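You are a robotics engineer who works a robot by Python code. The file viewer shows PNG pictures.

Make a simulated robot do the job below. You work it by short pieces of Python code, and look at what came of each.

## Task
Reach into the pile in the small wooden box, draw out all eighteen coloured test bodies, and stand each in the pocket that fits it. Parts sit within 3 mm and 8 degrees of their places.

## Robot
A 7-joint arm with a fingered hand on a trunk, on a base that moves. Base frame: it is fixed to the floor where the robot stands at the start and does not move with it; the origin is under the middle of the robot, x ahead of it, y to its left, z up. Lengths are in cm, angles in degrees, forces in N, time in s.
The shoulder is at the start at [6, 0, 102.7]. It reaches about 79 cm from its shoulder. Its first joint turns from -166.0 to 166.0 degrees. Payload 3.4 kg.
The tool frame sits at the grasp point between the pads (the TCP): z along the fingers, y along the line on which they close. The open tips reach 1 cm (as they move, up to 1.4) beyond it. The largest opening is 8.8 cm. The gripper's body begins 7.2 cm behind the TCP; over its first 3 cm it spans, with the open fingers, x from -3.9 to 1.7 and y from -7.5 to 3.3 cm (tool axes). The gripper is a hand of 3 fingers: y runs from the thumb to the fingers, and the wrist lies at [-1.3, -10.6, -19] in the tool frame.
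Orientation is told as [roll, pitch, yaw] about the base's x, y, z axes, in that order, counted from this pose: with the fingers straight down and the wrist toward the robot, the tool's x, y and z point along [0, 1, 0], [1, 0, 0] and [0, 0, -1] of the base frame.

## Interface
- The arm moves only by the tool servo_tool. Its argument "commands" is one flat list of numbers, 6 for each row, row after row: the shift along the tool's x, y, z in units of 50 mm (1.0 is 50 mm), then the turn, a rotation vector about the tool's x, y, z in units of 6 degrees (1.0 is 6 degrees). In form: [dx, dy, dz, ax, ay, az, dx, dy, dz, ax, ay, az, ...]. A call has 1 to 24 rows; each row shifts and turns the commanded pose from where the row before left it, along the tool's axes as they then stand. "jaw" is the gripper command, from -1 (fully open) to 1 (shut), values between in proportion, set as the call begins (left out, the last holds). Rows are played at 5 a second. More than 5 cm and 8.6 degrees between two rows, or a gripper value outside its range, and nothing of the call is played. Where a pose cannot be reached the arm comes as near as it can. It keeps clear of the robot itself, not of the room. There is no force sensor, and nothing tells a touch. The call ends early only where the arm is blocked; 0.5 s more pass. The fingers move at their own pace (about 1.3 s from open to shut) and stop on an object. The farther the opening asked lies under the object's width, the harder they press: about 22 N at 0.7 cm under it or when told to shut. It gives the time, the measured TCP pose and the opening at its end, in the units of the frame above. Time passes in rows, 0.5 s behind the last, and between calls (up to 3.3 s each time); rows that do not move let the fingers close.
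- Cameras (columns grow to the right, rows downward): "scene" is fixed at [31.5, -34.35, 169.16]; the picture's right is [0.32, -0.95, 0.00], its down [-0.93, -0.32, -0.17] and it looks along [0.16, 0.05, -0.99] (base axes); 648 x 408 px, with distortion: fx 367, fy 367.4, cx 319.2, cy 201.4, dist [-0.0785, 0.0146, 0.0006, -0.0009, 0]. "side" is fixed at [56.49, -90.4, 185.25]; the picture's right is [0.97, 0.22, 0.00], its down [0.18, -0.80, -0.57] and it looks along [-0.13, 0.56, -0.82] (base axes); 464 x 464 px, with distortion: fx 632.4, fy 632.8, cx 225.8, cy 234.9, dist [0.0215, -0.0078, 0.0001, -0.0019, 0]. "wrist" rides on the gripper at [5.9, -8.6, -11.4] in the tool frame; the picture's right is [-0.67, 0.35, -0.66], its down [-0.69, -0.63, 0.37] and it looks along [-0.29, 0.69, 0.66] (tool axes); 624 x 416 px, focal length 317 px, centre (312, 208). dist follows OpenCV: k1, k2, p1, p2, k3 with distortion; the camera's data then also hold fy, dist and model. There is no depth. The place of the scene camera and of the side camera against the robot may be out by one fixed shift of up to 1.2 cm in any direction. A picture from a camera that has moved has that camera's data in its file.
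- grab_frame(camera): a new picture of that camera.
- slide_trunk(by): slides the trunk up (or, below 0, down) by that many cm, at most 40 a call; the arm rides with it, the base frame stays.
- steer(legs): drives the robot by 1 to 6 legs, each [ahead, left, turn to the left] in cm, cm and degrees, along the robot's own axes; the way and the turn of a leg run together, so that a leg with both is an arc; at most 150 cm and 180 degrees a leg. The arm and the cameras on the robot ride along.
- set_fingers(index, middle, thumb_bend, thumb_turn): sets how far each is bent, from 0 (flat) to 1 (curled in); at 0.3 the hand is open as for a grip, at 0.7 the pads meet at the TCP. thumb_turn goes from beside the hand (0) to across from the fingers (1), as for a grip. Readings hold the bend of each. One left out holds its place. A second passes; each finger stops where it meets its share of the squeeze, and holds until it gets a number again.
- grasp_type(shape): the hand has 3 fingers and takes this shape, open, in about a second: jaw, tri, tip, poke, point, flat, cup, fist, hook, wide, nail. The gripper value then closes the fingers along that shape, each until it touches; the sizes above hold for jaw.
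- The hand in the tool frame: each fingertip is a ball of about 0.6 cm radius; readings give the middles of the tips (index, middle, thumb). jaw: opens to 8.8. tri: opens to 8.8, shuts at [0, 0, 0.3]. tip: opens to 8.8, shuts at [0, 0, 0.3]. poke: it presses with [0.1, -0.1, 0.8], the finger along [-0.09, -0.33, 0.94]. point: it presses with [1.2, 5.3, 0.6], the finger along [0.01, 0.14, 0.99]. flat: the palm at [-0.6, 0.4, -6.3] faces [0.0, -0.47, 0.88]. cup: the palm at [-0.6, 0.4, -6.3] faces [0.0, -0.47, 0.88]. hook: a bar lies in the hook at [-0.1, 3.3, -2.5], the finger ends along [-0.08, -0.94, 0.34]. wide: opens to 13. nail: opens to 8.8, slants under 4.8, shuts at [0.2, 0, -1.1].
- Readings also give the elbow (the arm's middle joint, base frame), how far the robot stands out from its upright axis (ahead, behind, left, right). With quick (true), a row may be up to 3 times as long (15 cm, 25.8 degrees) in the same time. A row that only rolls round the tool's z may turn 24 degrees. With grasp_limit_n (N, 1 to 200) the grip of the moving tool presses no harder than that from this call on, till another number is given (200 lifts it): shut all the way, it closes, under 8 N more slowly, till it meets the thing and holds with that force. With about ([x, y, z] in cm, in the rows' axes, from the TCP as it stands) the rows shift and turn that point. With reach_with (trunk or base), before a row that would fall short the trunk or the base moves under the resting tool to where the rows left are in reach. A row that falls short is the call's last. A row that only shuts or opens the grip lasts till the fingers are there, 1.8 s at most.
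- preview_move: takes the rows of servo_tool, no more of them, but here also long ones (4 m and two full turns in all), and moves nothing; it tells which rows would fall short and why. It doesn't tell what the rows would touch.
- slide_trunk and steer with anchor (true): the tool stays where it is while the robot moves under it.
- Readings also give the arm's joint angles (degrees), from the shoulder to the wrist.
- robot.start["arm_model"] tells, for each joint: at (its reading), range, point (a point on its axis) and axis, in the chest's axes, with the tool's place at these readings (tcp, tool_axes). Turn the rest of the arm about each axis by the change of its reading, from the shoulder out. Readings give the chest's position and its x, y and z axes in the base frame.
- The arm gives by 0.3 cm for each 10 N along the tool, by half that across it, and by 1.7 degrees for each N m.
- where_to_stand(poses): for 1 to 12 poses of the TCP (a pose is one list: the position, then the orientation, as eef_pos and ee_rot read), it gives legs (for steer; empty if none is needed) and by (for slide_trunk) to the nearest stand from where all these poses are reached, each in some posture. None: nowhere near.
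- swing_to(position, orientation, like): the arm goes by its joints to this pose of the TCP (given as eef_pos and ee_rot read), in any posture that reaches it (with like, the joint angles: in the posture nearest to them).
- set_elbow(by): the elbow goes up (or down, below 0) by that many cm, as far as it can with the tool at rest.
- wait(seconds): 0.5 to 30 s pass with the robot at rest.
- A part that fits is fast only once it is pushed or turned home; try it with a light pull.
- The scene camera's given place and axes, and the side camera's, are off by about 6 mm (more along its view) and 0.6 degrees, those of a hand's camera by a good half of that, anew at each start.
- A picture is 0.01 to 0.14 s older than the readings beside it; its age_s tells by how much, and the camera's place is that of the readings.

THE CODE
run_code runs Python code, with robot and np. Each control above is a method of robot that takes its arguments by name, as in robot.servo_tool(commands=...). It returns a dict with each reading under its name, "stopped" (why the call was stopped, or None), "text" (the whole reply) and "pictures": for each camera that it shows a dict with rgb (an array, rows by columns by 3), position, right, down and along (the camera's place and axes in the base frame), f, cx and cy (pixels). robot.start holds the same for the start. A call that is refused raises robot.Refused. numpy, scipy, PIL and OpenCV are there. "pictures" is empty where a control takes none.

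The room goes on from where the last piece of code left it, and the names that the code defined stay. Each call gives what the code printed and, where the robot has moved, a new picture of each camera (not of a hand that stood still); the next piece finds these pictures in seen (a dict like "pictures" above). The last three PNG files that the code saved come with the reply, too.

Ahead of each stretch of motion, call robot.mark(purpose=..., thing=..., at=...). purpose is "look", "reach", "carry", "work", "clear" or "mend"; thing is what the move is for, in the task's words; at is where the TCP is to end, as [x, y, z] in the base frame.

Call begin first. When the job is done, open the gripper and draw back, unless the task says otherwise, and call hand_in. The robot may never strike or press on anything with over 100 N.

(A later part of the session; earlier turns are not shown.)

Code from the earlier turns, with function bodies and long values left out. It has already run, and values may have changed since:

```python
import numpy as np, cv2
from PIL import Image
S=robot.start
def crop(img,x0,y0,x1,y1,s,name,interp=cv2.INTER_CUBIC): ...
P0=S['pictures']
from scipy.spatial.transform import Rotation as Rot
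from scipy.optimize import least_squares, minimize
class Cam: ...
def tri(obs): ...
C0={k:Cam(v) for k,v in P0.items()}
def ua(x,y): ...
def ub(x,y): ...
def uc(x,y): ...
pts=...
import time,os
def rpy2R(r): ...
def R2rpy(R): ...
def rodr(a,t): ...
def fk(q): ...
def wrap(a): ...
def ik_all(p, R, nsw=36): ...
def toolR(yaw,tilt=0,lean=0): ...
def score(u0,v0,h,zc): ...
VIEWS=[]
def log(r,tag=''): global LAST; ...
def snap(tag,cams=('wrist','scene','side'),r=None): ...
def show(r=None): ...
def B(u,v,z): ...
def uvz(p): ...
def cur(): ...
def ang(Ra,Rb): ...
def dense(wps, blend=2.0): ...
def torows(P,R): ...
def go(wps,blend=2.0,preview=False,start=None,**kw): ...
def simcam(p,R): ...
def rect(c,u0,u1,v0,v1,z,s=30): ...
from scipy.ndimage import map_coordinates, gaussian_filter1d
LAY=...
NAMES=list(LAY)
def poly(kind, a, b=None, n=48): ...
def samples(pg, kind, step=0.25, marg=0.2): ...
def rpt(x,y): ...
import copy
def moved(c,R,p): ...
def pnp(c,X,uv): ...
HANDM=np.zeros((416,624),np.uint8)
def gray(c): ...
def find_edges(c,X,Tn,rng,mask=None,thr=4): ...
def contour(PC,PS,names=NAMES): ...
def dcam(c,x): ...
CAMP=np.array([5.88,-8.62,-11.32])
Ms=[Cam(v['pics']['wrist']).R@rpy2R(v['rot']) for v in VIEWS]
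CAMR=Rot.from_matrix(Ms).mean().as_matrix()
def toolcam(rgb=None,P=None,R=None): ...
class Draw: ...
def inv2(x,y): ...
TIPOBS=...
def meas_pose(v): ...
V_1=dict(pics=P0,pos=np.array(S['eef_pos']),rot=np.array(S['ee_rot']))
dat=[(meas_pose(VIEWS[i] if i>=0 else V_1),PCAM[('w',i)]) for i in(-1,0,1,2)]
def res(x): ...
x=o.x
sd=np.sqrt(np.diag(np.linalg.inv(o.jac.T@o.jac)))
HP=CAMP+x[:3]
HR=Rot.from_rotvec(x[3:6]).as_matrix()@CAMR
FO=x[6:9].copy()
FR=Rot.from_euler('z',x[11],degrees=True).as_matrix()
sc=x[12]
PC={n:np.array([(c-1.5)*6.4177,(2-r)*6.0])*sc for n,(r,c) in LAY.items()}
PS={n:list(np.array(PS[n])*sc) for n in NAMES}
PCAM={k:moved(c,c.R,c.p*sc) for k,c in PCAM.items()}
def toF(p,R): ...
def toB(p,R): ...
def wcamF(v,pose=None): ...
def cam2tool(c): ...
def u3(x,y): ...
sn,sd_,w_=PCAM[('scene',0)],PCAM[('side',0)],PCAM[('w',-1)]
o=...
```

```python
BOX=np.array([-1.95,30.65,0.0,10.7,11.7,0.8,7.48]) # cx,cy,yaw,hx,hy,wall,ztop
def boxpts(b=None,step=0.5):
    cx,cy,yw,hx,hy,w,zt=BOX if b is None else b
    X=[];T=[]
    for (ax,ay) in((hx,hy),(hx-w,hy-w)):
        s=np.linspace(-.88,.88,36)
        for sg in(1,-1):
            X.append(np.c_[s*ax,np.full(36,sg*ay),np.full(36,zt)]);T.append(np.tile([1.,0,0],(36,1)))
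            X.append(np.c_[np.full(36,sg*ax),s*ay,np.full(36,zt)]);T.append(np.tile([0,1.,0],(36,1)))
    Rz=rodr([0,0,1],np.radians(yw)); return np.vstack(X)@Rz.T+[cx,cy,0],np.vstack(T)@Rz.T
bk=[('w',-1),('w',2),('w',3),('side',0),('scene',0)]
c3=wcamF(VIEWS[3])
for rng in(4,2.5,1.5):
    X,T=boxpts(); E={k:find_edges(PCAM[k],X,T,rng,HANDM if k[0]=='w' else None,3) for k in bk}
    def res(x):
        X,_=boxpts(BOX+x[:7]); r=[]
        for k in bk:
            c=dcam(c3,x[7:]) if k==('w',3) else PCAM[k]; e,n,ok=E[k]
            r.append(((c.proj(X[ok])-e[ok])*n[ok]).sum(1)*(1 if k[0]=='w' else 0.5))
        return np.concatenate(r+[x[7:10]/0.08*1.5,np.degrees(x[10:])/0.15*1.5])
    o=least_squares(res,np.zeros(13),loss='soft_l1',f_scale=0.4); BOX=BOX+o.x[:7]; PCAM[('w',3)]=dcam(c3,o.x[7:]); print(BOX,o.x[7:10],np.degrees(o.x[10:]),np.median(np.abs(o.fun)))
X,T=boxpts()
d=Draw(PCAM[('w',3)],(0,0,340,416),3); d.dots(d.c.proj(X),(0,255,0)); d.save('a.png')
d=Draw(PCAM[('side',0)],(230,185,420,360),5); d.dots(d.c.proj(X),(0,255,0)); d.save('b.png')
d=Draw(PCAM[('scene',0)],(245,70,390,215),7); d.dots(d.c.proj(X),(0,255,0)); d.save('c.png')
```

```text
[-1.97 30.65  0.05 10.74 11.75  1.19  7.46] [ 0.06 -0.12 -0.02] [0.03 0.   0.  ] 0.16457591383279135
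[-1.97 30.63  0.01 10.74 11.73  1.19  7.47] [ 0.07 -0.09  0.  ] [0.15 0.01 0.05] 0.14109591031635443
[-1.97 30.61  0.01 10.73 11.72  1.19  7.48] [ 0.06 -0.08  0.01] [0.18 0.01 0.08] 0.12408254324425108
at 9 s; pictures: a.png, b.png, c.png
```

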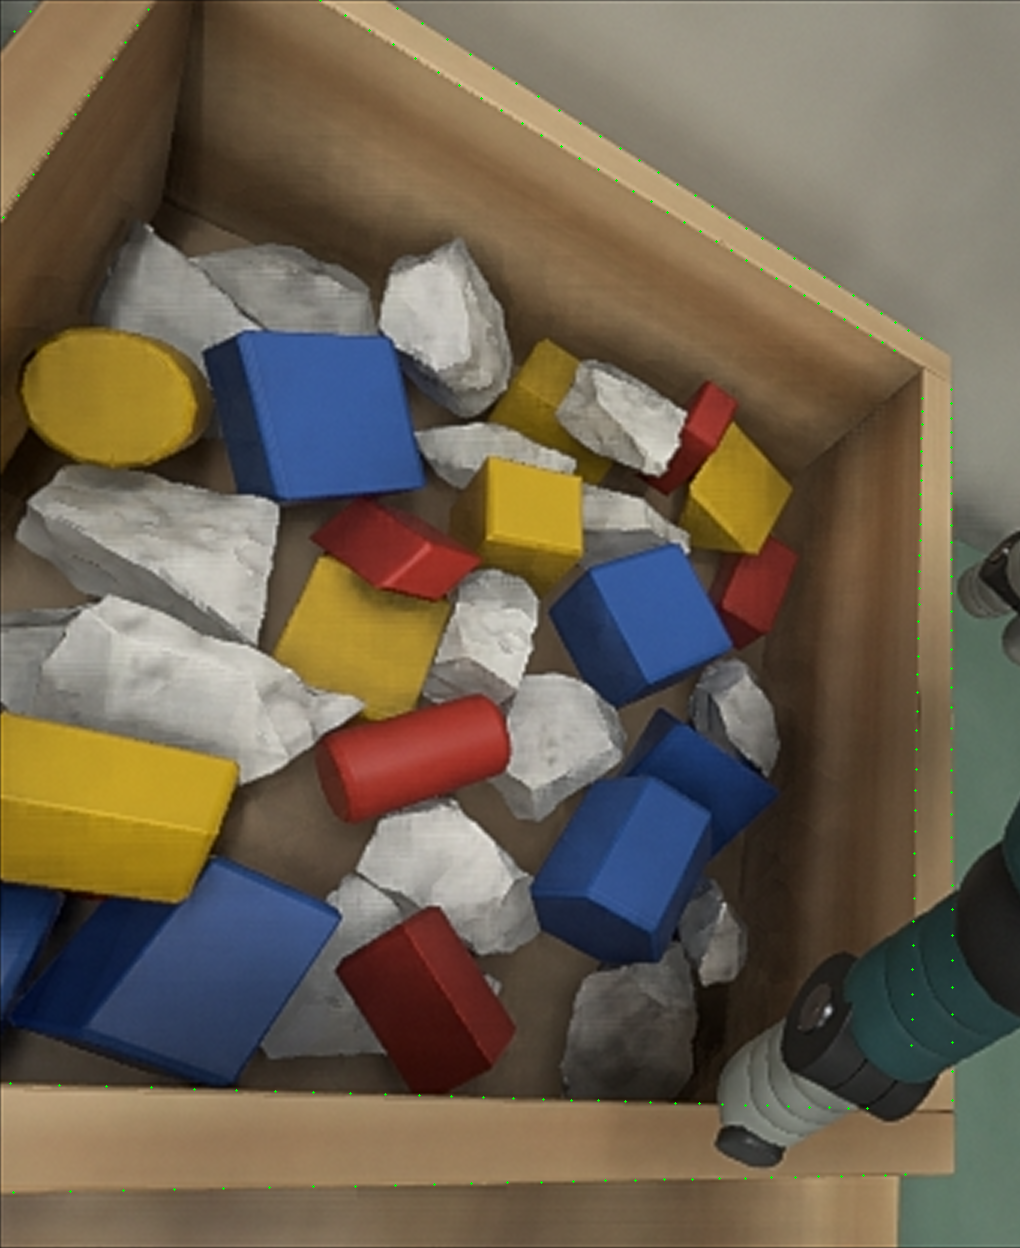

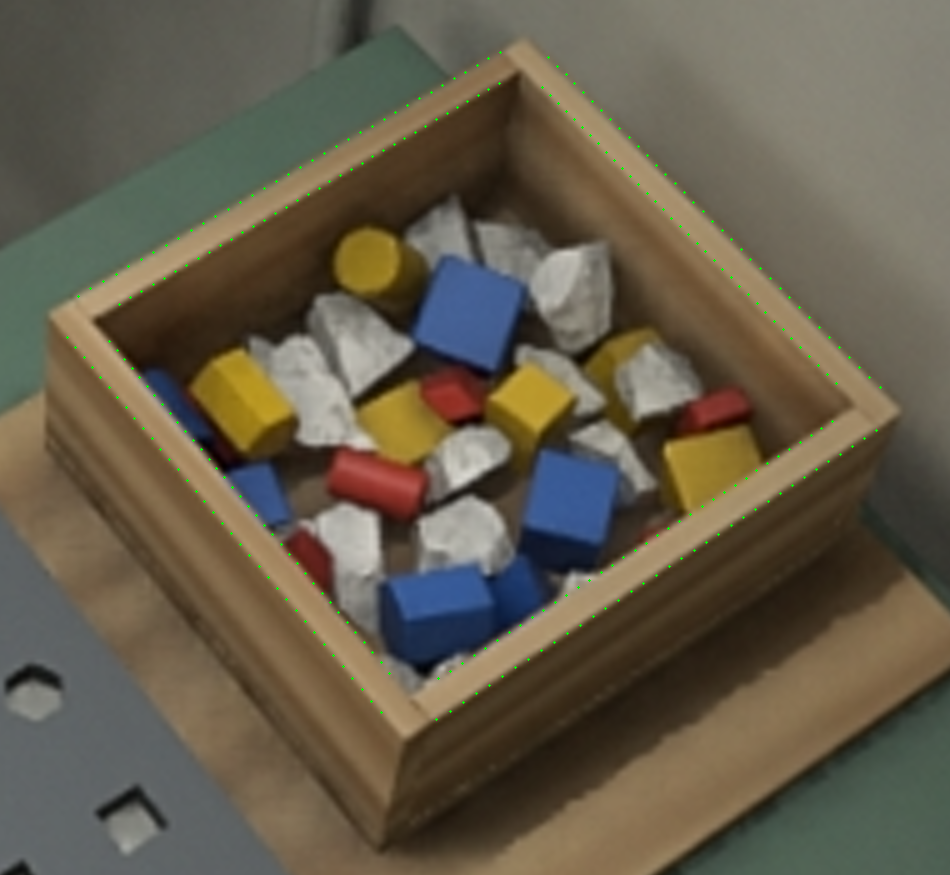

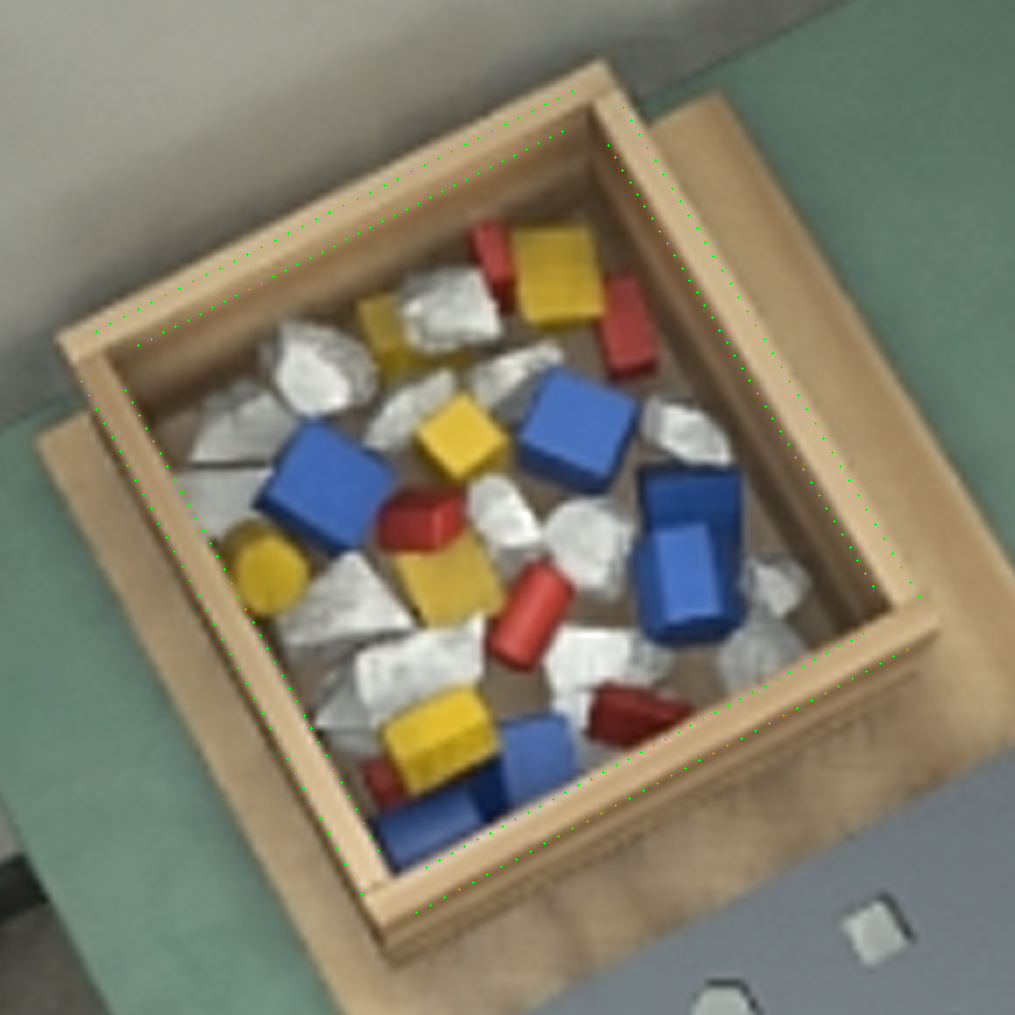

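```python
keys=list(PCAM); PRI={('w',i):wcamF(VIEWS[i] if i>=0 else V_1) for i in(-1,0,1,2,3)}
XP,TP,IP=contour(PC,PS)
def box_hides(c,X):
    # True where the box blocks the view of X
    cx,cy,yw,hx,hy,w,zt=BOX; hid=np.zeros(len(X),bool)
    for z in np.linspace(-1.5,zt-0.05,14):
        t=(z-X[:,2])/(c.p[2]-X[:,2]); q=X+t[:,None]*(c.p-X); ax=np.abs(q[:,0]-cx);ay=np.abs(q[:,1]-cy)
        ins=(np.abs(X[:,0]-cx)<hx-w+.3)&(np.abs(X[:,1]-cy)<hy-w+.3)
        hid|=(t>0)&np.where(ins,(ax>hx-w)|(ay>hy-w),(ax<hx)&(ay<hy))
    return hid
for rng in(2.5,1.5,1.2):
    X,T=boxpts(); X=np.vstack([XP,X]);T=np.vstack([TP,T]); E={}
    for k in keys:
        c=PCAM[k]; e,n,ok=find_edges(c,X,T,rng,HANDM if k[0]=='w' else None,3); ok&=((X-c.p)@c.R[2]>5); ok[:len(XP)]&=~box_hides(c,XP); E[k]=(e,n,ok)
    def res(x):
        X=np.vstack([XP,boxpts(BOX+x[:7])[0]]); r=[]
        for j,k in enumerate(keys):
            c=dcam(PCAM[k],x[7+6*j:13+6*j]); e,n,ok=E[k]
            r.append(((c.proj(X[ok])-e[ok])*n[ok]).sum(1)*(1 if k[0]=='w' else 0.7))
            if k in PRI: r+=[(c.p-PRI[k].p)/0.1,np.degrees(Rot.from_matrix(c.R@PRI[k].R.T).as_rotvec())/0.15]
        return np.concatenate(r)
    o=least_squares(res,np.zeros(7+6*len(keys)),loss='soft_l1',f_scale=0.4,x_scale='jac'); BOX=BOX+o.x[:7]
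    for j,k in enumerate(keys): PCAM[k]=dcam(PCAM[k],o.x[7+6*j:13+6*j])
    print(BOX,np.median(np.abs(o.fun)))
for k in keys:
    c=PCAM[k]
    if k in PRI: print(k,c.p-PRI[k].p,np.degrees(Rot.from_matrix(c.R.T@PRI[k].R).as_rotvec()))
    else: print(k,FO+FR@c.p-C0[k[0]].p,ang(FR@c.R.T,C0[k[0]].R.T))
sn,sd_,w_,w3=PCAM[('scene',0)],PCAM[('side',0)],PCAM[('w',-1)],PCAM[('w',3)]
def us(x,y): return (230+(x+.5)/5-.5,185+(y+.5)/5-.5)
def un(x,y): return (245+(x+.5)/7-.5,70+(y+.5)/7-.5)
A=[tri([(w3,u3(*a)),(sd_,us(*b)),(sn,un(*c))]) for a,b,c in [((592,567),(541,449),(516,450)),((680,544),(620,463),(556,363)),((732,651),(601,545),(641,402)),((640,679),(521,530),(598,480))]]
for a in A: print(*a)
print([np.linalg.norm(A[i][0]-A[i-1][0]) for i in range(4)])
```

```text
[-2.   30.62  0.02 10.73 11.73  1.19  7.46] 0.1046896627084787
[-1.99 30.63  0.03 10.73 11.74  1.19  7.46] 0.09894743872359105
[-1.99 30.63  0.04 10.73 11.74  1.19  7.46] 0.09974534402616932
('w', 0) [-0.02  0.05  0.04] [ 0.01  0.01 -0.06]
('w', 1) [ 0.03  0.14 -0.03] [ 0.02  0.06 -0.03]
('w', 2) [ 0.01 -0.05  0.02] [-0.1   0.   -0.03]
('side', 0) [-0.16 -0.4   0.46] 0.26444021934855244
('scene', 0) [-0.75  1.02  0.17] 1.0214772256735118
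('w', -1) [-0.06 -0.15  0.03] [-0.03  0.02 -0.02]
('w', 3) [ 0.08 -0.09 -0.  ] [-0.15  0.03 -0.  ]
[ 0.29 33.05  2.15] [array([-1.3,  1.6]), array([-0.5, -0.2]), array([ 0.1, -0.9])]
[ 2.77 34.95  2.45] [array([ 1.9, -0.7]), array([-0.1,  0.5]), array([-0.6,  0.4])]
[ 4.93 32.26  2.08] [array([ 0.8, -0.4]), array([0.2, 0.1]), array([-0.2,  0.4])]
[ 2.41 30.63  1.45] [array([-1.3,  1.2]), array([ 0.5, -0.5]), array([ 0.3, -0.1])]
[np.float64(3.293572888034009), np.float64(3.1381069080674315), np.float64(3.4713451053170115), np.float64(3.0664869166191226)]
at 9 s; pictures: none, as the robot has not moved
```

```python
CLR=0.12; HB=3.4
def inset(pg,c):
    d=np.roll(pg,-1,0)-pg; n=np.c_[d[:,1],-d[:,0]]; n/=np.linalg.norm(n,axis=1,keepdims=True); h=(n*pg).sum(1)-c
    return np.array([np.linalg.solve(np.array([n[i-1],n[i]]),[h[i-1],h[i]]) for i in range(len(pg))])
class Prism:
    def __init__(s,name,clr=None,H=None):
        s.name=name;s.kind=name[:-1]; s.H=HB if H is None else H
        s.pg=inset(poly(s.kind,*PS[name],n=36),CLR if clr is None else clr); n=len(s.pg); s.n=n
        s.V=np.vstack([np.c_[s.pg,np.full(n,s.H/2)],np.c_[s.pg,np.full(n,-s.H/2)]])
        d=np.roll(s.pg,-1,0)-s.pg; nn=np.c_[d[:,1],-d[:,0],np.zeros(n)]; nn/=np.linalg.norm(nn,axis=1,keepdims=True)
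        s.N=np.vstack([nn,[0,0,1],[0,0,-1]]); s.h=np.r_[(nn[:,:2]*s.pg).sum(1),s.H/2,s.H/2]
        s.E=np.array([(i,(i+1)%n,i,n) for i in range(n)]+[(n+i,n+(i+1)%n,i,n+1) for i in range(n)]+[(i,n+i,(i-1)%n,i) for i in range(n)])
    def edges(s,pc):
        f=s.N@pc>s.h; a,b=f[s.E[:,2]],f[s.E[:,3]]; vis=a|b; sil=a^b
        if s.kind=='cir': vis[2*s.n:]=sil[2*s.n:]
        return vis,sil
    def sdf(s,X): return (X@s.N.T-s.h).max(-1)
MOD={n:Prism(n) for n in NAMES}
def cmask(c,size):
    if not hasattr(c,'cm') or c.cm[0] is not c.rgb:
        a=c.rgb.astype(float)+1; r,g,b=a[...,0],a[...,1],a[...,2]
        c.cm=(c.rgb,{'L':(b>1.5*r)&(b>1.25*g)&(b>20),'M':(b<0.42*g)&(g>0.62*r)&(r>35),'S':(g<0.52*r)&(b<0.55*r)&(r>25)},a)
    return c.cm[1][size]
def esamp(m,c,p,R,step):
    pc=R.T@(c.p-p); vis,sil=m.edges(pc); ei=[];tt=[]
    for j in np.nonzero(vis)[0]:
        L=np.linalg.norm(m.V[m.E[j,0]]-m.V[m.E[j,1]])
        t=[0.5] if L<0.5 else np.linspace(0.2/L,1-0.2/L,max(2,int(L/step)))
        ei+=[j]*len(t); tt+=list(t)
    ei=np.array(ei); return ei,np.array(tt),sil[ei]
def epts(m,ei,tt):
    a=m.V[m.E[ei,0]];b=m.V[m.E[ei,1]]; return a+tt[:,None]*(b-a),(b-a)/np.linalg.norm(b-a,axis=1,keepdims=True)
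def body_edges(m,c,p,R,rng,step=0.15,mask=None):
    ei,tt,sil=esamp(m,c,p,R,step); X,T=epts(m,ei,tt); X=X@R.T+p; T=T@R.T
    M=cmask(c,m.name[-1]); img=c.cm[2]; H,W=M.shape
    u=c.proj(X); t=c.proj(X+0.02*T)-u; t/=np.linalg.norm(t,axis=1,keepdims=True)+1e-12; n=np.c_[t[:,1],-t[:,0]]
    n*=np.sign(((u-c.proj(p))*n).sum(1)+1e-9)[:,None]
    s=np.arange(-rng-1,rng+1.01,0.25); pr=0
    for o in(-0.7,0,0.7):
        pp=u[:,None]+s[None,:,None]*n[:,None]+o*t[:,None]
        pr=pr+np.stack([map_coordinates(img[...,k],[pp[...,1],pp[...,0]],order=1,mode='nearest') for k in range(3)],-1)/3
    dd=gaussian_filter1d(pr,2,axis=1,order=1)*4; d=np.sqrt((dd**2).mean(-1))
    def cm(off):
        pp=u[:,None]+(s+off)[None,:,None]*n[:,None]
        return M[np.clip(np.round(pp[...,1]).astype(int),0,H-1),np.clip(np.round(pp[...,0]).astype(int),0,W-1)]
    ins=cm(-2.0); out=cm(2.0)
    w=np.sqrt(d)*np.exp(-s**2/(2*(rng*0.8)**2))*ins*np.where(sil[:,None],np.where(out,0.35,1),out); w[:,:4]=0; w[:,-4:]=0
    w[:,1:-1]*=(d[:,1:-1]>=d[:,:-2])&(d[:,1:-1]>=d[:,2:])&(d[:,1:-1]>np.where(sil,3.0,1.8)[:,None])
    i=np.clip(w.argmax(1),1,len(s)-2); r=np.arange(len(u))
    a,b,cc=d[r,i-1],d[r,i],d[r,i+1]; off=0.5*(a-cc)/np.minimum(a-2*b+cc,-1e-9)
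    e=u+(s[i]+0.25*np.clip(off,-1,1))[:,None]*n
    inim=(u[:,0]>2)&(u[:,0]<W-3)&(u[:,1]>2)&(u[:,1]<H-3)
    ok=(w.max(1)>0)&inim
    if mask is not None: ok&=mask[np.clip(u[:,1].astype(int),0,H-1),np.clip(u[:,0].astype(int),0,W-1)]==0
    return ei[ok],tt[ok],sil[ok],e[ok],n[ok],inim.sum()
CH=0.0 # edge rounding
def eres(m,c,p,R,E):
    ei,tt,sil,e,n,_=E; X,_=epts(m,ei,tt)
    if CH:
        n1=m.N[m.E[ei,2]];n2=m.N[m.E[ei,3]]; k=(n1+n2)/(1+(n1*n2).sum(1))[:,None]
        ctr=X-CH*k; bis=k/np.linalg.norm(k,axis=1,keepdims=True)
        T=np.cross(n1,n2); vd=ctr-R.T@(c.p-p); o=np.cross(T,vd); o/=np.linalg.norm(o,axis=1,keepdims=True); o*=np.sign((o*k).sum(1))[:,None]
        X=ctr+CH*np.where(sil[:,None],o,bis)
    return ((c.proj(X@R.T+p)-e)*n).sum(1)*np.where(sil,1,0.5)
def dpose(p,R,x): return p+x[:3],Rot.from_rotvec(x[3:6]).as_matrix()@R
def refine(m,cams,p,R,rngs=(4,3,2,1.5,1.5),prior=None,dims=False,extra=None):
    dm=np.array([CLR,m.H]); p0,R0_=p,R
    for rg in rngs:
        hi=[np.linalg.norm(c.p-p)/c.K[0,0]<0.12 for c in cams]
        Es=[body_edges(m,c,p,R,rg if h else max(1.2,rg/2),0.12 if h else 0.25) for c,h in zip(cams,hi)]
        def res(x):
            mm=Prism(m.name,*(dm+x[6:])) if dims else m; pp,RR=dpose(p,R,x)
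            r=[eres(mm,c,pp,RR,E) for c,E in zip(cams,Es)]
            sp,sr=prior or (1.5,30)
            r+=[(pp-p0)/sp*0.4,np.degrees(Rot.from_matrix(RR@R0_.T).as_rotvec())/sr*0.4]
            if extra: r.append(extra(pp,RR))
            return np.concatenate(r)
        o=least_squares(res,np.zeros(8 if dims else 6),loss='cauchy',f_scale=max(0.4,rg/4),max_nfev=15); p,R=dpose(p,R,o.x)
        if dims: dm=dm+o.x[6:]; m=Prism(m.name,*dm)
    sc=[(int((np.abs(eres(m,c,p,R,E))<0.6).sum()),int(E[5])) for c,E in zip(cams,[body_edges(m,c,p,R,1.5,0.12) for c in cams])]
    return (p,R,sc,dm) if dims else (p,R,sc)
RS=Rot.random(4000,random_state=1).as_matrix()
def from_clicks(m,c,uv,z=1.0,top=25,zsd=1.5):
    uv=np.array(uv,float); p=c.onz(uv.mean(0),z)
    Vw=np.einsum('kij,vj->kvi',RS,m.V); P=np.tile(p,(len(RS),1)); sc=np.linalg.norm(p-c.p)/c.K[0,0]
    f=np.einsum('fj,kj->kf',m.N,np.einsum('kji,j->ki',RS,c.p-p))>m.h; n=m.n
    vis=np.concatenate([f[:,:n]|np.roll(f[:,:n],1,1)|f[:,n:n+1],f[:,:n]|np.roll(f[:,:n],1,1)|f[:,n+1:]],1)
    u=c.proj(Vw+p); sh=np.zeros((len(RS),1,2))
    for it in range(3):
        D=uv[None,:,None]-(u+sh)[:,None]; dist=np.linalg.norm(D,axis=-1)+1e3*~vis[:,None]; j=dist.argmin(2)
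        dd=np.take_along_axis(D,j[:,:,None,None],2)[:,:,0]; sh+=dd.mean(1,keepdims=True)
    cost=((dd-dd.mean(1,keepdims=True))**2).sum((1,2))+np.array([1e3*(len(r)-len(set(r))) for r in j.tolist()]); out=[]
    for k in np.argsort(cost)[:top]:
        p1=c.onz(c.proj(p)+sh[k,0],z)
        def res(x):
            pp,RR=dpose(p1,RS[k],x); return np.r_[(c.proj(m.V[j[k]]@RR.T+pp)-uv).ravel(),(pp[2]-z)/zsd,x[3:]*0.1]
        o=least_squares(res,np.zeros(6),max_nfev=20); pp,RR=dpose(p1,RS[k],o.x)
        Vn=m.V@RR.T+pp
        if not any(np.linalg.norm(Vn[:,None]-(m.V@b[2].T+b[1])[None],axis=-1).min(1).max()<0.3 for b in out): out.append((o.cost,pp,RR))
    return sorted(out,key=lambda a:a[0])
def dbody(d,m,p,R,col=(0,255,0),label=True):
    vis,_=m.edges(R.T@(d.c.p-p)); Vw=m.V@R.T+p
    for e in m.E[vis]: d.line(Vw[e[:2]],col)
    if label: d.text(p,m.name)
CL={'sqL':[(592,567),(680,544),(732,651),(640,679),(551,613),(617,708)],
'recL':[(240,331),(388,335),(426,487),(284,503),(203,353)],
'hexL':[(640,775),(711,812),(660,960),(650,922),(578,889),(532,882),(540,928),(607,964)],
'sqM':[(488,457),(582,477),(583,557),(485,540),(449,520),(541,598)],
'rhS':[(312,538),(365,499),(432,543),(481,562),(440,600),(385,590)],
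'triM':[(732,423),(792,490),(757,553),(690,487),(680,522)]}
POSE={}; d=Draw(w3,(0,60,290,380),4)
for n,cl in CL.items():
    best=None
    for cst,p,R in from_clicks(MOD[n],w3,[u3(*a) for a in cl])[:3]:
        r=refine(MOD[n],[w3,w_,sd_,sn],p,R,dims=True); s=sum(a for a,b in r[2])
        if best is None or s>best[0]: best=(s,cst,r)
    p,R,scs,dm=best[2]; POSE[n]=(p,R); print(n,'%.1f'%best[1],p,R[:,2],scs,np.round(dm,3).tolist()); dbody(d,Prism(n,*dm),p,R)
d.save('a.png')
```

```text
sqL 12.0 [ 2.59 32.79  0.55] [ 0.63 -0.78  0.01] [(162, 237), (125, 237), (154, 237), (117, 237)] [0.077, 3.526]
recL 1.7 [-6.61 35.33  0.91] [ 0.81  0.58 -0.1 ] [(139, 228), (44, 228), (118, 228), (122, 228)] [0.093, 3.464]
hexL 9.9 [ 3.23 25.72  0.84] [-0.35 -0.93  0.05] [(215, 251), (158, 251), (164, 207), (184, 251)] [0.08, 3.507]
sqM 3.7 [-1.5  34.21  1.6 ] [-0.01 -0.   -1.  ] [(105, 162), (104, 162), (110, 162), (72, 162)] [0.063, 1.794]
rhS 2.4 [-4.06 32.61  0.77] [-0.46  0.57 -0.68] [(126, 159), (80, 159), (129, 159), (114, 159)] [0.067, 3.289]
triM 23.2 [ 4.67 38.52  0.65] [ 0.22 -0.2  -0.95] [(117, 160), (29, 214), (36, 160), (82, 160)] [0.059, 3.363]
at 9 s; pictures: a.png
```

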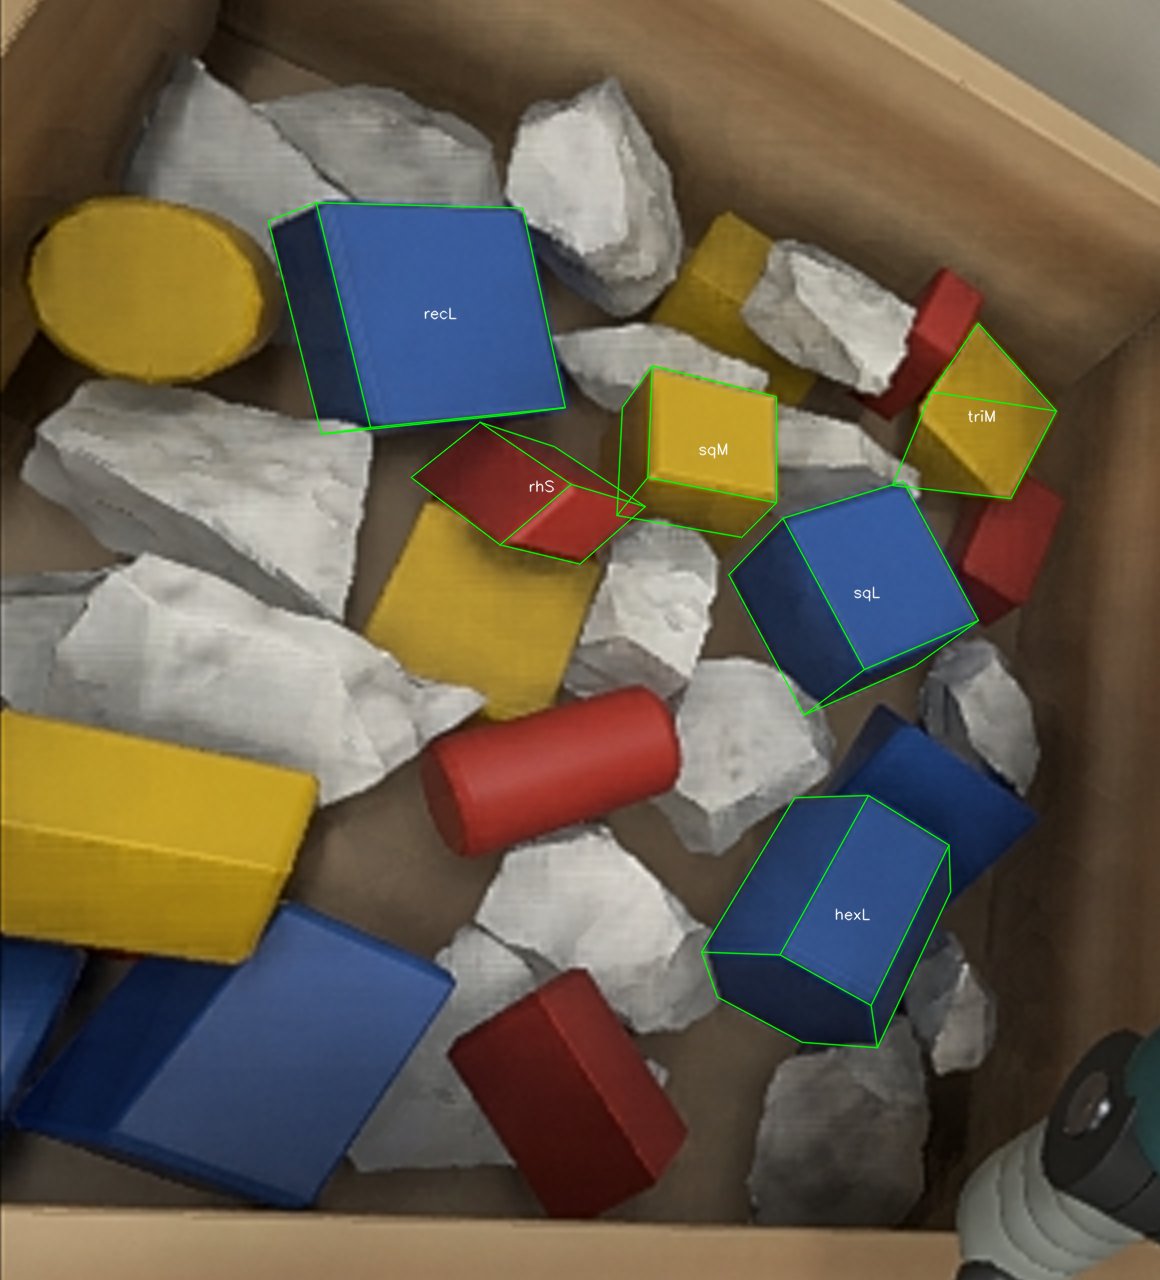

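```python
HB=3.5;CLR=0.075; MOD={n:Prism(n) for n in NAMES}
im=w3.rgb
for nm,(x,y) in dict(ysideL=(615,450),ysideB=(720,550),ydark=(700,320),ytop=(500,620),ycyl=(275,310),floor=(350,880),floor2=(720,600),floordark=(960,1100),wall=(800,120),wall2=(30,120),wall3=(1100,600),rim=(500,1260),red=(520,1100),blue=(150,1020),blue2=(300,330),rock=(820,1150)).items():
    u=np.round(d.inv((x,y))).astype(int); c=im[u[1]-1:u[1]+2,u[0]-1:u[0]+2].reshape(-1,3).mean(0); print(nm,c,c[1]/c[0],c[2]/c[1])
def cmask(c,size):
    if not hasattr(c,'cm') or c.cm[0] is not c.rgb:
        a=c.rgb.astype(float)+1; r,g,b=a[...,0],a[...,1],a[...,2]
        c.cm=(c.rgb,{'L':(b>1.5*r)&(b>1.25*g)&(b>18),'M':(b<0.36*g+3)&(g>0.62*r)&(r>30),'S':(g<0.5*r)&(b<0.52*r)&(r>22)},a)
    return c.cm[1][size]
ims=[]
for c,bx,s in((w3,(0,60,290,380),2),(sd_,(245,205,390,365),4),(sn,(255,80,379,217),640/137)):
    if hasattr(c,'cm'): del c.cm
    o=np.stack([cmask(c,k) for k in 'SML'],-1).astype(np.uint8)*255
    ims.append(cv2.resize(o[bx[1]:bx[3],bx[0]:bx[2]],(580,640),interpolation=cv2.INTER_NEAREST))
Image.fromarray(np.hstack(ims)).save('a.png')
```

```text
ysideL [69.   50.11 23.89] 0.7262479871175523 0.4767184035476718
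ysideB [71.56 57.11 24.89] 0.7981366459627329 0.4357976653696498
ydark [104.78  81.67  13.  ] 0.7794273594909863 0.15918367346938775
ytop [172.78 139.78  46.22] 0.8090032154340836 0.3306836248012719
ycyl [61.56 47.56 26.11] 0.7725631768953068 0.5490654205607476
floor [100.78  84.44  66.67] 0.8379272326350606 0.7894736842105264
floor2 [81.67 69.11 53.67] 0.8462585034013606 0.7765273311897105
floordark [21.56 15.67  9.22] 0.7268041237113402 0.5886524822695035
wall [133.89 104.89  72.33] 0.783402489626556 0.6896186440677966
wall2 [91.33 66.22 40.78] 0.7250608272506084 0.6157718120805369
wall3 [87.67 66.   46.78] 0.752851711026616 0.7087542087542088
rim [154.33 126.78  94.44] 0.8214542836573073 0.7449605609114812
red [63.56 20.78 17.22] 0.3269230769230769 0.8288770053475936
blue [13.11 26.78 56.67] 2.0423728813559325 2.116182572614108
blue2 [33.11 39.56 54.22] 1.1946308724832213 1.3707865168539326
rock [51.44 47.89 43.33] 0.9308855291576673 0.9048723897911835
at 9 s; pictures: a.png
```

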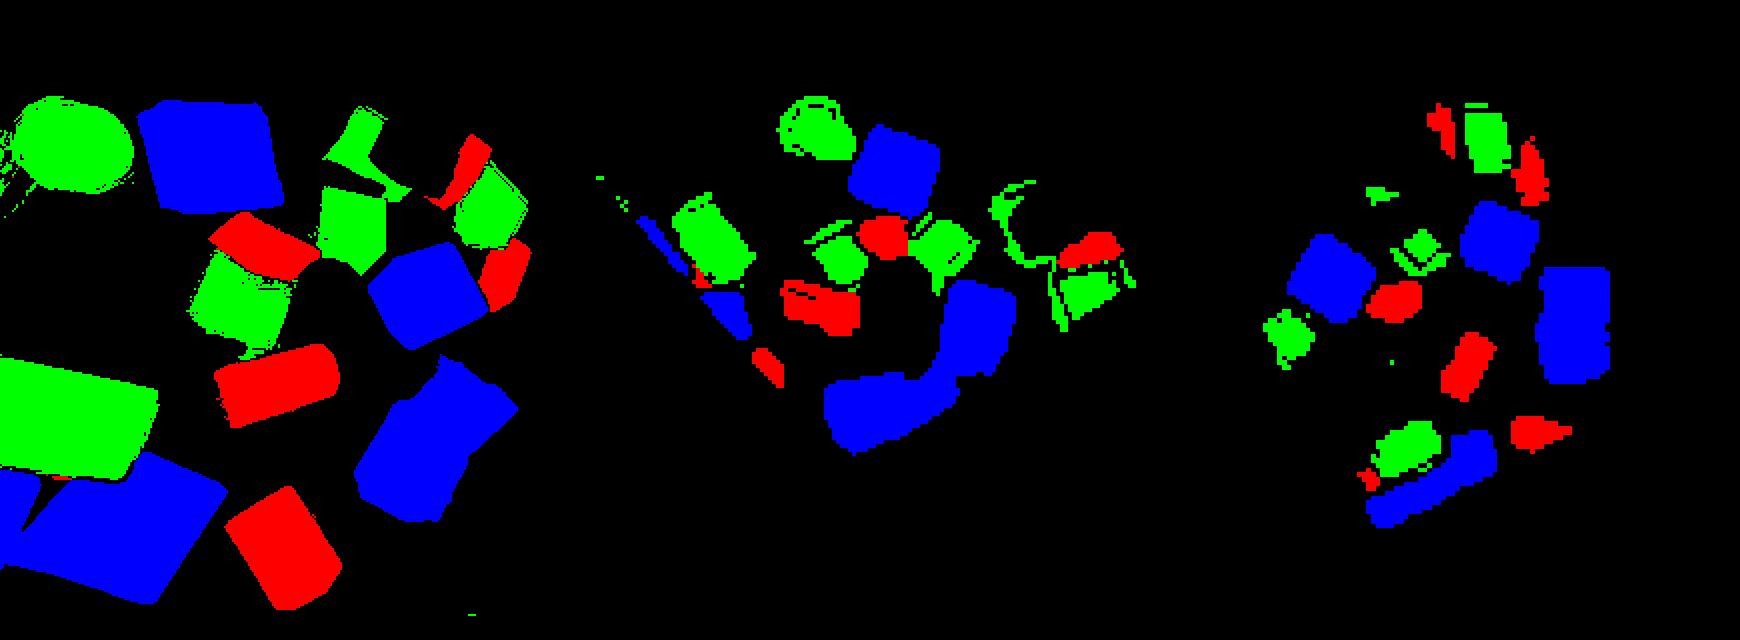

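```python
from scipy.ndimage import gaussian_filter, distance_transform_edt, binary_dilation
def cmask(c,size):
    if not hasattr(c,'cm') or c.cm[0] is not c.rgb:
        a=c.rgb.astype(float)+1; r,g,b=a[...,0],a[...,1],a[...,2]
        c.cm=(c.rgb,{'L':(b>1.45*r)&(b>1.22*g)&(b>18),'M':(b<0.5*g+1)&(g>0.62*r)&(r>36),'S':(g<0.52*r)&(b<0.54*r)&(r>22)},a,{})
    return c.cm[1][size]
for c in PCAM.values():
    if hasattr(c,'cm'): del c.cm
def emaps(c,size):
    M=cmask(c,size)
    if size in c.cm[3]: return c.cm[3][size]
    a=np.sqrt(c.cm[2])*16; gx=np.stack([gaussian_filter(a[...,k],0.8,order=(0,1)) for k in range(3)],-1); gy=np.stack([gaussian_filter(a[...,k],0.8,order=(1,0)) for k in range(3)],-1)
    xx=(gx*gx).mean(-1);yy=(gy*gy).mean(-1);xy=(gx*gy).mean(-1); th=0.5*np.arctan2(2*xy,xx-yy); mag=np.sqrt(0.5*(xx+yy+np.sqrt((xx-yy)**2+4*xy**2)))
    Y,X=np.indices(mag.shape); nm=(mag>=map_coordinates(mag,[Y+np.sin(th),X+np.cos(th)],order=1))&(mag>=map_coordinates(mag,[Y-np.sin(th),X-np.cos(th)],order=1))&(mag>2.0)&binary_dilation(M,iterations=2)
    D=np.stack([distance_transform_edt(~(nm&(np.abs((th-k*np.pi/12+np.pi/2)%np.pi-np.pi/2)<np.radians(17)))) for k in range(12)]).astype(np.float32)
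    c.cm[3][size]=(D,distance_transform_edt(~M).astype(np.float32)); return c.cm[3][size]
def coarse(name):
    m=MOD[name]
    if m.kind!='cir': return m
    k=copy.copy(m); n=12; k.pg=m.pg[::3];k.n=n; k.V=m.V[::3]; d=np.roll(k.pg,-1,0)-k.pg; nn=np.c_[d[:,1],-d[:,0],np.zeros(n)]; nn/=np.linalg.norm(nn,axis=1,keepdims=True)
    k.N=np.vstack([nn,[0,0,1],[0,0,-1]]); k.h=np.r_[(nn[:,:2]*k.pg).sum(1),k.H/2,k.H/2]
    k.E=np.array([(i,(i+1)%n,i,n) for i in range(n)]+[(n+i,n+(i+1)%n,i,n+1) for i in range(n)]+[(i,n+i,(i-1)%n,i) for i in range(n)]); return k
def pscore(m,cams,P,Rm,sig):
    Vw=np.einsum('kij,vj->kvi',Rm,m.V)+P[:,None]; tot=np.zeros(len(P)); ts=np.array([.15,.38,.62,.85]) if m.kind!='cir' else np.array([.25,.75])
    for c in cams:
        D,DM=emaps(c,m.name[-1]); H,W=DM.shape; u=c.proj(Vw); pxcm=c.K[0,0]/((P.mean(0)-c.p)@c.R[2]); sg=max(0.8,sig*pxcm)
        f=np.einsum('kji,kj->ki',Rm,c.p-P)@m.N.T>m.h; a,b=f[:,m.E[:,2]],f[:,m.E[:,3]]; vis=a|b; sil=a^b
        if m.kind=='cir': vis[:,2*m.n:]=sil[:,2*m.n:]
        A=u[:,m.E[:,0]];d=u[:,m.E[:,1]]-A; L=np.linalg.norm(d,axis=-1); ob=np.round((np.arctan2(d[...,1],d[...,0])+np.pi/2)/(np.pi/12)).astype(int)%12
        q=np.round(A[:,:,None]+ts[:,None]*d[:,:,None]).astype(int); inim=(q[...,0]>=0)&(q[...,0]<W)&(q[...,1]>=0)&(q[...,1]<H); qx=np.clip(q[...,0],0,W-1);qy=np.clip(q[...,1],0,H-1)
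        e=np.exp(-(D[ob[...,None],qy,qx]/sg)**2/2); out=np.clip((DM[qy,qx]-1)/sg/1.5,0,1)
        tot+=(((e-0.2-0.25*out)*inim).mean(-1)*L*vis*np.where(sil,1,0.6)).sum(1)/np.sqrt(pxcm)
    return tot
def search(name,cams,p0,sp=0.6,R0_=None,sr=30,N=3000,top=4,seed=0,floor=None,**kw):
    rs=np.random.default_rng(seed); m=coarse(name)
    P=p0+rs.normal(0,1,(N,3))*sp
    Rm=Rot.random(N,random_state=seed).as_matrix() if R0_ is None else Rot.from_rotvec(rs.normal(0,np.radians(sr)/1.7,(N,3))).as_matrix()@R0_
    for sig,keep in((.35,300),(.3,200),(.22,120),(.17,80),(.12,60),(.09,40),(.07,30)):
        s=pscore(m,cams,P,Rm,sig)
        if floor is not None: s-=20*np.clip(floor-(np.einsum('kj,vj->kv',Rm[:,2],m.V).min(1)+P[:,2])-sig,0,9)
        if len(P)==N and sig==.35: i=np.argsort(-s)[:keep]
        else:
            s=s.reshape(K,-1); j=s.argmax(1)+np.arange(K)*s.shape[1]; i=j[np.argsort(-s.max(1))[:keep]]
        K=len(i); n=N//K; P=np.repeat(P[i],n,0); Rm=np.repeat(Rm[i],n,0); Pb,Rb=P[::n].copy(),Rm[::n].copy()
        k=rs.uniform(0.2,1,(len(P),1)); k[::n]=0
        P=P+rs.normal(0,sig*0.9,P.shape)*k; Rm=Rot.from_rotvec(rs.normal(0,sig*0.6,P.shape)*k).as_matrix()@Rm
    out=[];seen_=[]
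    for p,R in zip(Pb,Rb):
        Vn=m.V@R.T+p
        if any(np.linalg.norm(Vn[:,None]-b[None],axis=-1).min(1).max()<(0.5 if m.kind!='cir' else 0.8) for b in seen_): continue
        seen_.append(Vn); p,R,sc=refine(MOD[name],cams,p,R,rngs=(3,2,1.5),**kw); out.append((pscore(m,cams,p[None],R[None],0.06)[0],p,R,sc))
        if len(out)>=top: break
    return sorted(out,key=lambda a:-a[0])
cams=[w3,w_,sd_,sn]
def ctr(a,b): return tri([(w3,u3(*a)),(sn,un(*b))])[0]
seeds={'sqL':ctr((640,620),(577,428)),'recL':ctr((315,415),(325,488)),'hexL':ctr((620,870),(690,583)),'sqM':ctr((520,525),(462,440)),'rhS':ctr((398,550),(422,518)),'triM':ctr((735,495),(557,277)),'cirM':ctr((120,400),(265,568)),'hexM':ctr((105,805),(440,740)),'cirS':ctr((413,757),(530,615))}
t0=time.time()
for n,p0 in seeds.items():
    o=search(n,cams,p0,0.4,floor=-1.1); s,p,R,sc=o[0]; POSE[n]=(p,R); print(n,[round(a[0],1) for a in o],p,R[:,2],sc,'zmin %.2f'%(MOD[n].V@R[2]+p[2]).min())
print(time.time()-t0)
def showall(c,box,sc,name,names=None,gain=1.2):
    d=Draw(c,box,sc,gain)
    for n in (names or POSE): dbody(d,MOD[n],*POSE[n])
    d.save(name); return d
showall(w3,(0,60,290,380),4,'a.png')
```

```text
sqL [np.float64(69.1), np.float64(69.0), np.float64(69.0), np.float64(69.0)] [ 2.58 32.78  0.56] [-0.62  0.78 -0.02] [(167, 237), (120, 237), (154, 237), (116, 237)] zmin -1.02
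recL [np.float64(58.8), np.float64(56.7), np.float64(52.6), np.float64(50.0)] [-6.58 35.33  0.83] [ 0.82  0.57 -0.11] [(117, 234), (49, 234), (131, 234), (134, 234)] zmin -0.99
hexL [np.float64(85.2), np.float64(84.6), np.float64(35.0), np.float64(10.3)] [ 3.23 25.72  0.83] [-0.35 -0.93  0.05] [(213, 251), (160, 251), (161, 207), (187, 251)] zmin -0.96
sqM [np.float64(34.5), np.float64(33.6), np.float64(15.6), np.float64(14.5)] [-1.49 34.23  0.78] [-0.01 -0.02  1.  ] [(135, 207), (107, 207), (103, 207), (98, 207)] zmin -1.01
rhS [np.float64(51.9), np.float64(51.9), np.float64(45.4), np.float64(34.4)] [-4.07 32.63  0.75] [-0.43  0.57 -0.7 ] [(126, 159), (75, 159), (124, 159), (112, 159)] zmin -1.06
triM [np.float64(41.3), np.float64(40.7), np.float64(40.7), np.float64(39.3)] [ 4.64 38.44  0.79] [-0.34 -0.94  0.07] [(137, 158), (75, 212), (82, 158), (112, 158)] zmin -1.06
cirM [np.float64(26.0)] [-9.93 33.6   1.65] [-0.01 -0.58  0.81] [(78, 108), (0, 111), (73, 112), (72, 111)] zmin -0.57
hexM [np.float64(86.8), np.float64(85.8), np.float64(82.3), np.float64(73.3)] [-7.49 24.71  2.46] [ 1.   -0.01 -0.04] [(104, 140), (63, 224), (141, 224), (130, 224)] zmin 0.94
cirS [np.float64(39.2), np.float64(37.7), np.float64(27.9), np.float64(27.1)] [-2.39 27.42  1.01] [-0.84 -0.54 -0.04] [(86, 112), (54, 112), (59, 112), (56, 112)] zmin -0.08
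18.076162815093994
at 9 s; pictures: a.png
```

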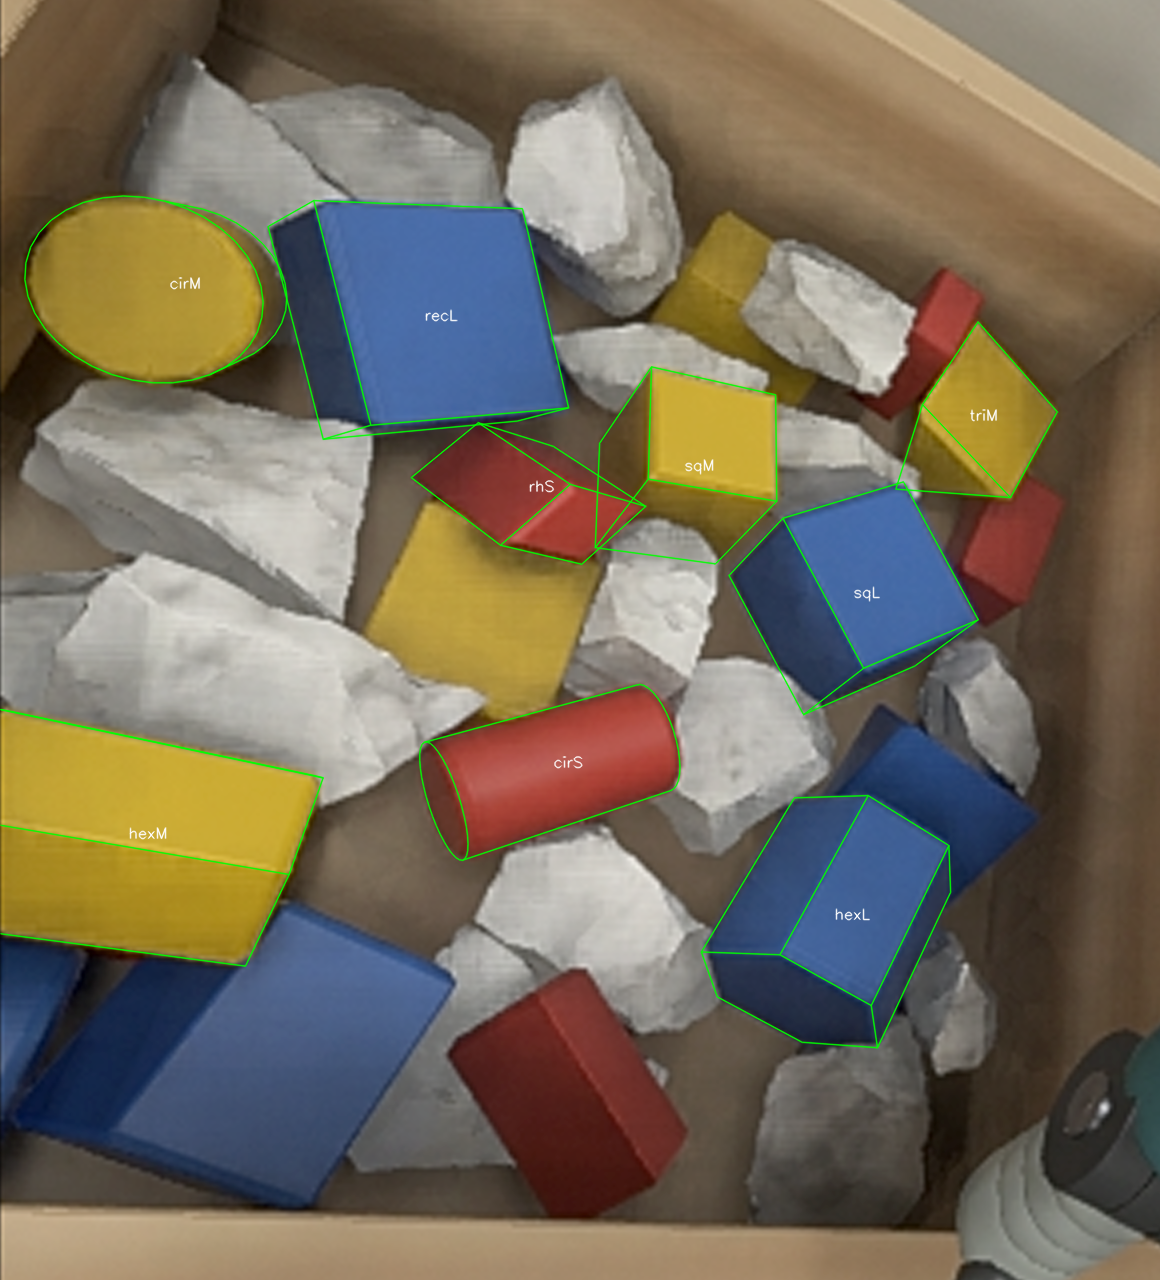

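```python
unk={'b1':(['rhL','triL'],w3.onz(u3(690,800),-0.1)),'b2':(['rhL','triL'],ctr((170,980),(520,765))),'b3':(['cirL'],sn.onz(un(440,840),0.7)),
'y1':(['rhM','recM'],ctr((360,640),(447,575))),'y2':(['rhM','recM'],ctr((555,415),(410,330))),
'r1':(['sqS','triS','recS','hexS'],ctr((425,1000),(635,715))),'r2':(['sqS','triS','recS','hexS'],ctr((690,440),(492,265))),'r3':(['sqS','triS','recS','hexS'],ctr((750,590),(627,323)))}
UN={}
for k,(ns,p0) in unk.items():
    for n in ns:
        o=search(n,cams,p0,0.4,floor=-1.1,top=3); s,p,R,sc=o[0]; UN[k,n]=(s,p,R); print(k,n,[round(float(a[0]),1) for a in o],p,R[:,2],sc,'zmin %.2f'%(MOD[n].V@R[2]+p[2]).min())
    n=max(ns,key=lambda n:UN[k,n][0]); POSE[n]=UN[k,n][1:]
showall(w3,(0,60,290,380),4,'a.png'); showall(sn,(260,85,375,200),9,'b.png'); showall(w_,(255,85,340,200),9,'c.png')
```

```text
b1 rhL [4.6, 2.7, 1.2] [ 5.16 27.83  0.47] [-0.23 -0.91 -0.35] [(60, 171), (79, 213), (31, 171), (88, 213)] zmin -1.27
b1 triL [17.7, 14.9, 7.4] [ 5.14 28.84  0.12] [-0.94  0.35 -0.01] [(122, 247), (97, 186), (46, 247), (82, 247)] zmin -1.01
b2 rhL [11.0, 5.6, -9.2] [-5.73 22.16  5.67] [ 0.95 -0.29  0.13] [(70, 199), (15, 213), (6, 163), (60, 213)] zmin 3.97
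b2 triL [-14.8, -17.7, -26.9] [-6.31 21.67  6.71] [ 0.09 -0.35  0.93] [(11, 129), (45, 247), (52, 247), (44, 186)] zmin 4.53
b3 cirL [-11.0, -21.6] [-9.26 21.87  0.76] [ 1.   -0.03  0.  ] [(19, 27), (0, 112), (25, 112), (42, 111)] zmin -0.96
y1 rhM [-2.2, -7.7, -10.6] [-4.47 30.4   0.62] [-0.91 -0.06  0.42] [(59, 189), (51, 189), (64, 189), (34, 189)] zmin -1.05
y1 recM [-5.7, -8.0, -9.8] [-4.09 29.77  0.21] [ 0.13  0.96 -0.25] [(51, 159), (35, 201), (24, 201), (50, 201)] zmin -1.16
y2 rhM [-8.8, -16.8, -19.4] [-0.59 39.78 -0.14] [-0.97  0.24  0.11] [(51, 189), (12, 189), (23, 189), (36, 189)] zmin -1.33
y2 recM [-6.4, -9.2, -9.5] [-0.64 39.58 -0.22] [-0.98  0.2   0.03] [(65, 201), (13, 201), (59, 201), (25, 201)] zmin -1.27
r1 sqS [11.8, 10.9, -2.5] [-0.7  22.2   0.68] [-0.69  0.72  0.05] [(103, 177), (22, 177), (29, 177), (76, 177)] zmin -0.66
r1 triS [21.6, 19.3, 19.3] [-0.75 22.18  1.16] [-0.69  0.73  0.03] [(132, 182), (27, 134), (38, 182), (103, 163)] zmin 0.33
r1 recS [7.7, 5.3, 1.4] [-0.73 22.23  1.17] [ 0.68 -0.73  0.  ] [(113, 174), (26, 174), (26, 174), (82, 174)] zmin -0.13
r1 hexS [10.9, 10.7, 9.8] [-0.82 22.09  1.14] [ 0.67 -0.74  0.09] [(112, 170), (17, 197), (13, 197), (82, 197)] zmin -0.14
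r2 sqS [-14.5, -18.1, -19.7] [ 3.04 40.72  0.88] [-0.37 -0.39  0.84] [(58, 177), (15, 177), (25, 177), (43, 177)] zmin -1.26
r2 triS [-10.1, -15.3, -17.3] [ 3.28 40.38  1.27] [ 0.27  0.41 -0.87] [(55, 134), (15, 134), (33, 134), (64, 182)] zmin -0.71
r2 recS [13.0, 12.2, 11.0] [ 3.19 39.94  0.71] [-0.11 -0.    0.99] [(79, 174), (48, 174), (46, 174), (59, 174)] zmin -1.13
r2 hexS [-10.4, -10.9, -14.5] [ 2.74 39.84  0.96] [0.27 0.89 0.38] [(55, 197), (22, 197), (18, 197), (31, 197)] zmin -0.71
r3 sqS [-13.4, -14.1, -14.6] [ 6.22 35.85 -0.14] [-0.26 -0.97 -0.01] [(80, 177), (33, 177), (0, 177), (80, 177)] zmin -1.10
r3 triS [-6.9, -8.7, -18.2] [ 6.4  35.77  0.62] [-0.36 -0.76  0.54] [(64, 134), (48, 134), (0, 134), (85, 182)] zmin -1.01
r3 recS [-1.9, -13.0, -15.4] [ 6.56 35.72 -0.35] [-0.28 -0.96  0.01] [(78, 174), (45, 174), (0, 174), (95, 174)] zmin -1.54
r3 hexS [-15.2, -16.7, -16.8] [ 6.29 35.81  0.22] [-0.36 -0.88  0.32] [(64, 197), (23, 197), (0, 197), (83, 197)] zmin -1.32
at 9 s; pictures: a.png, b.png, c.png
```

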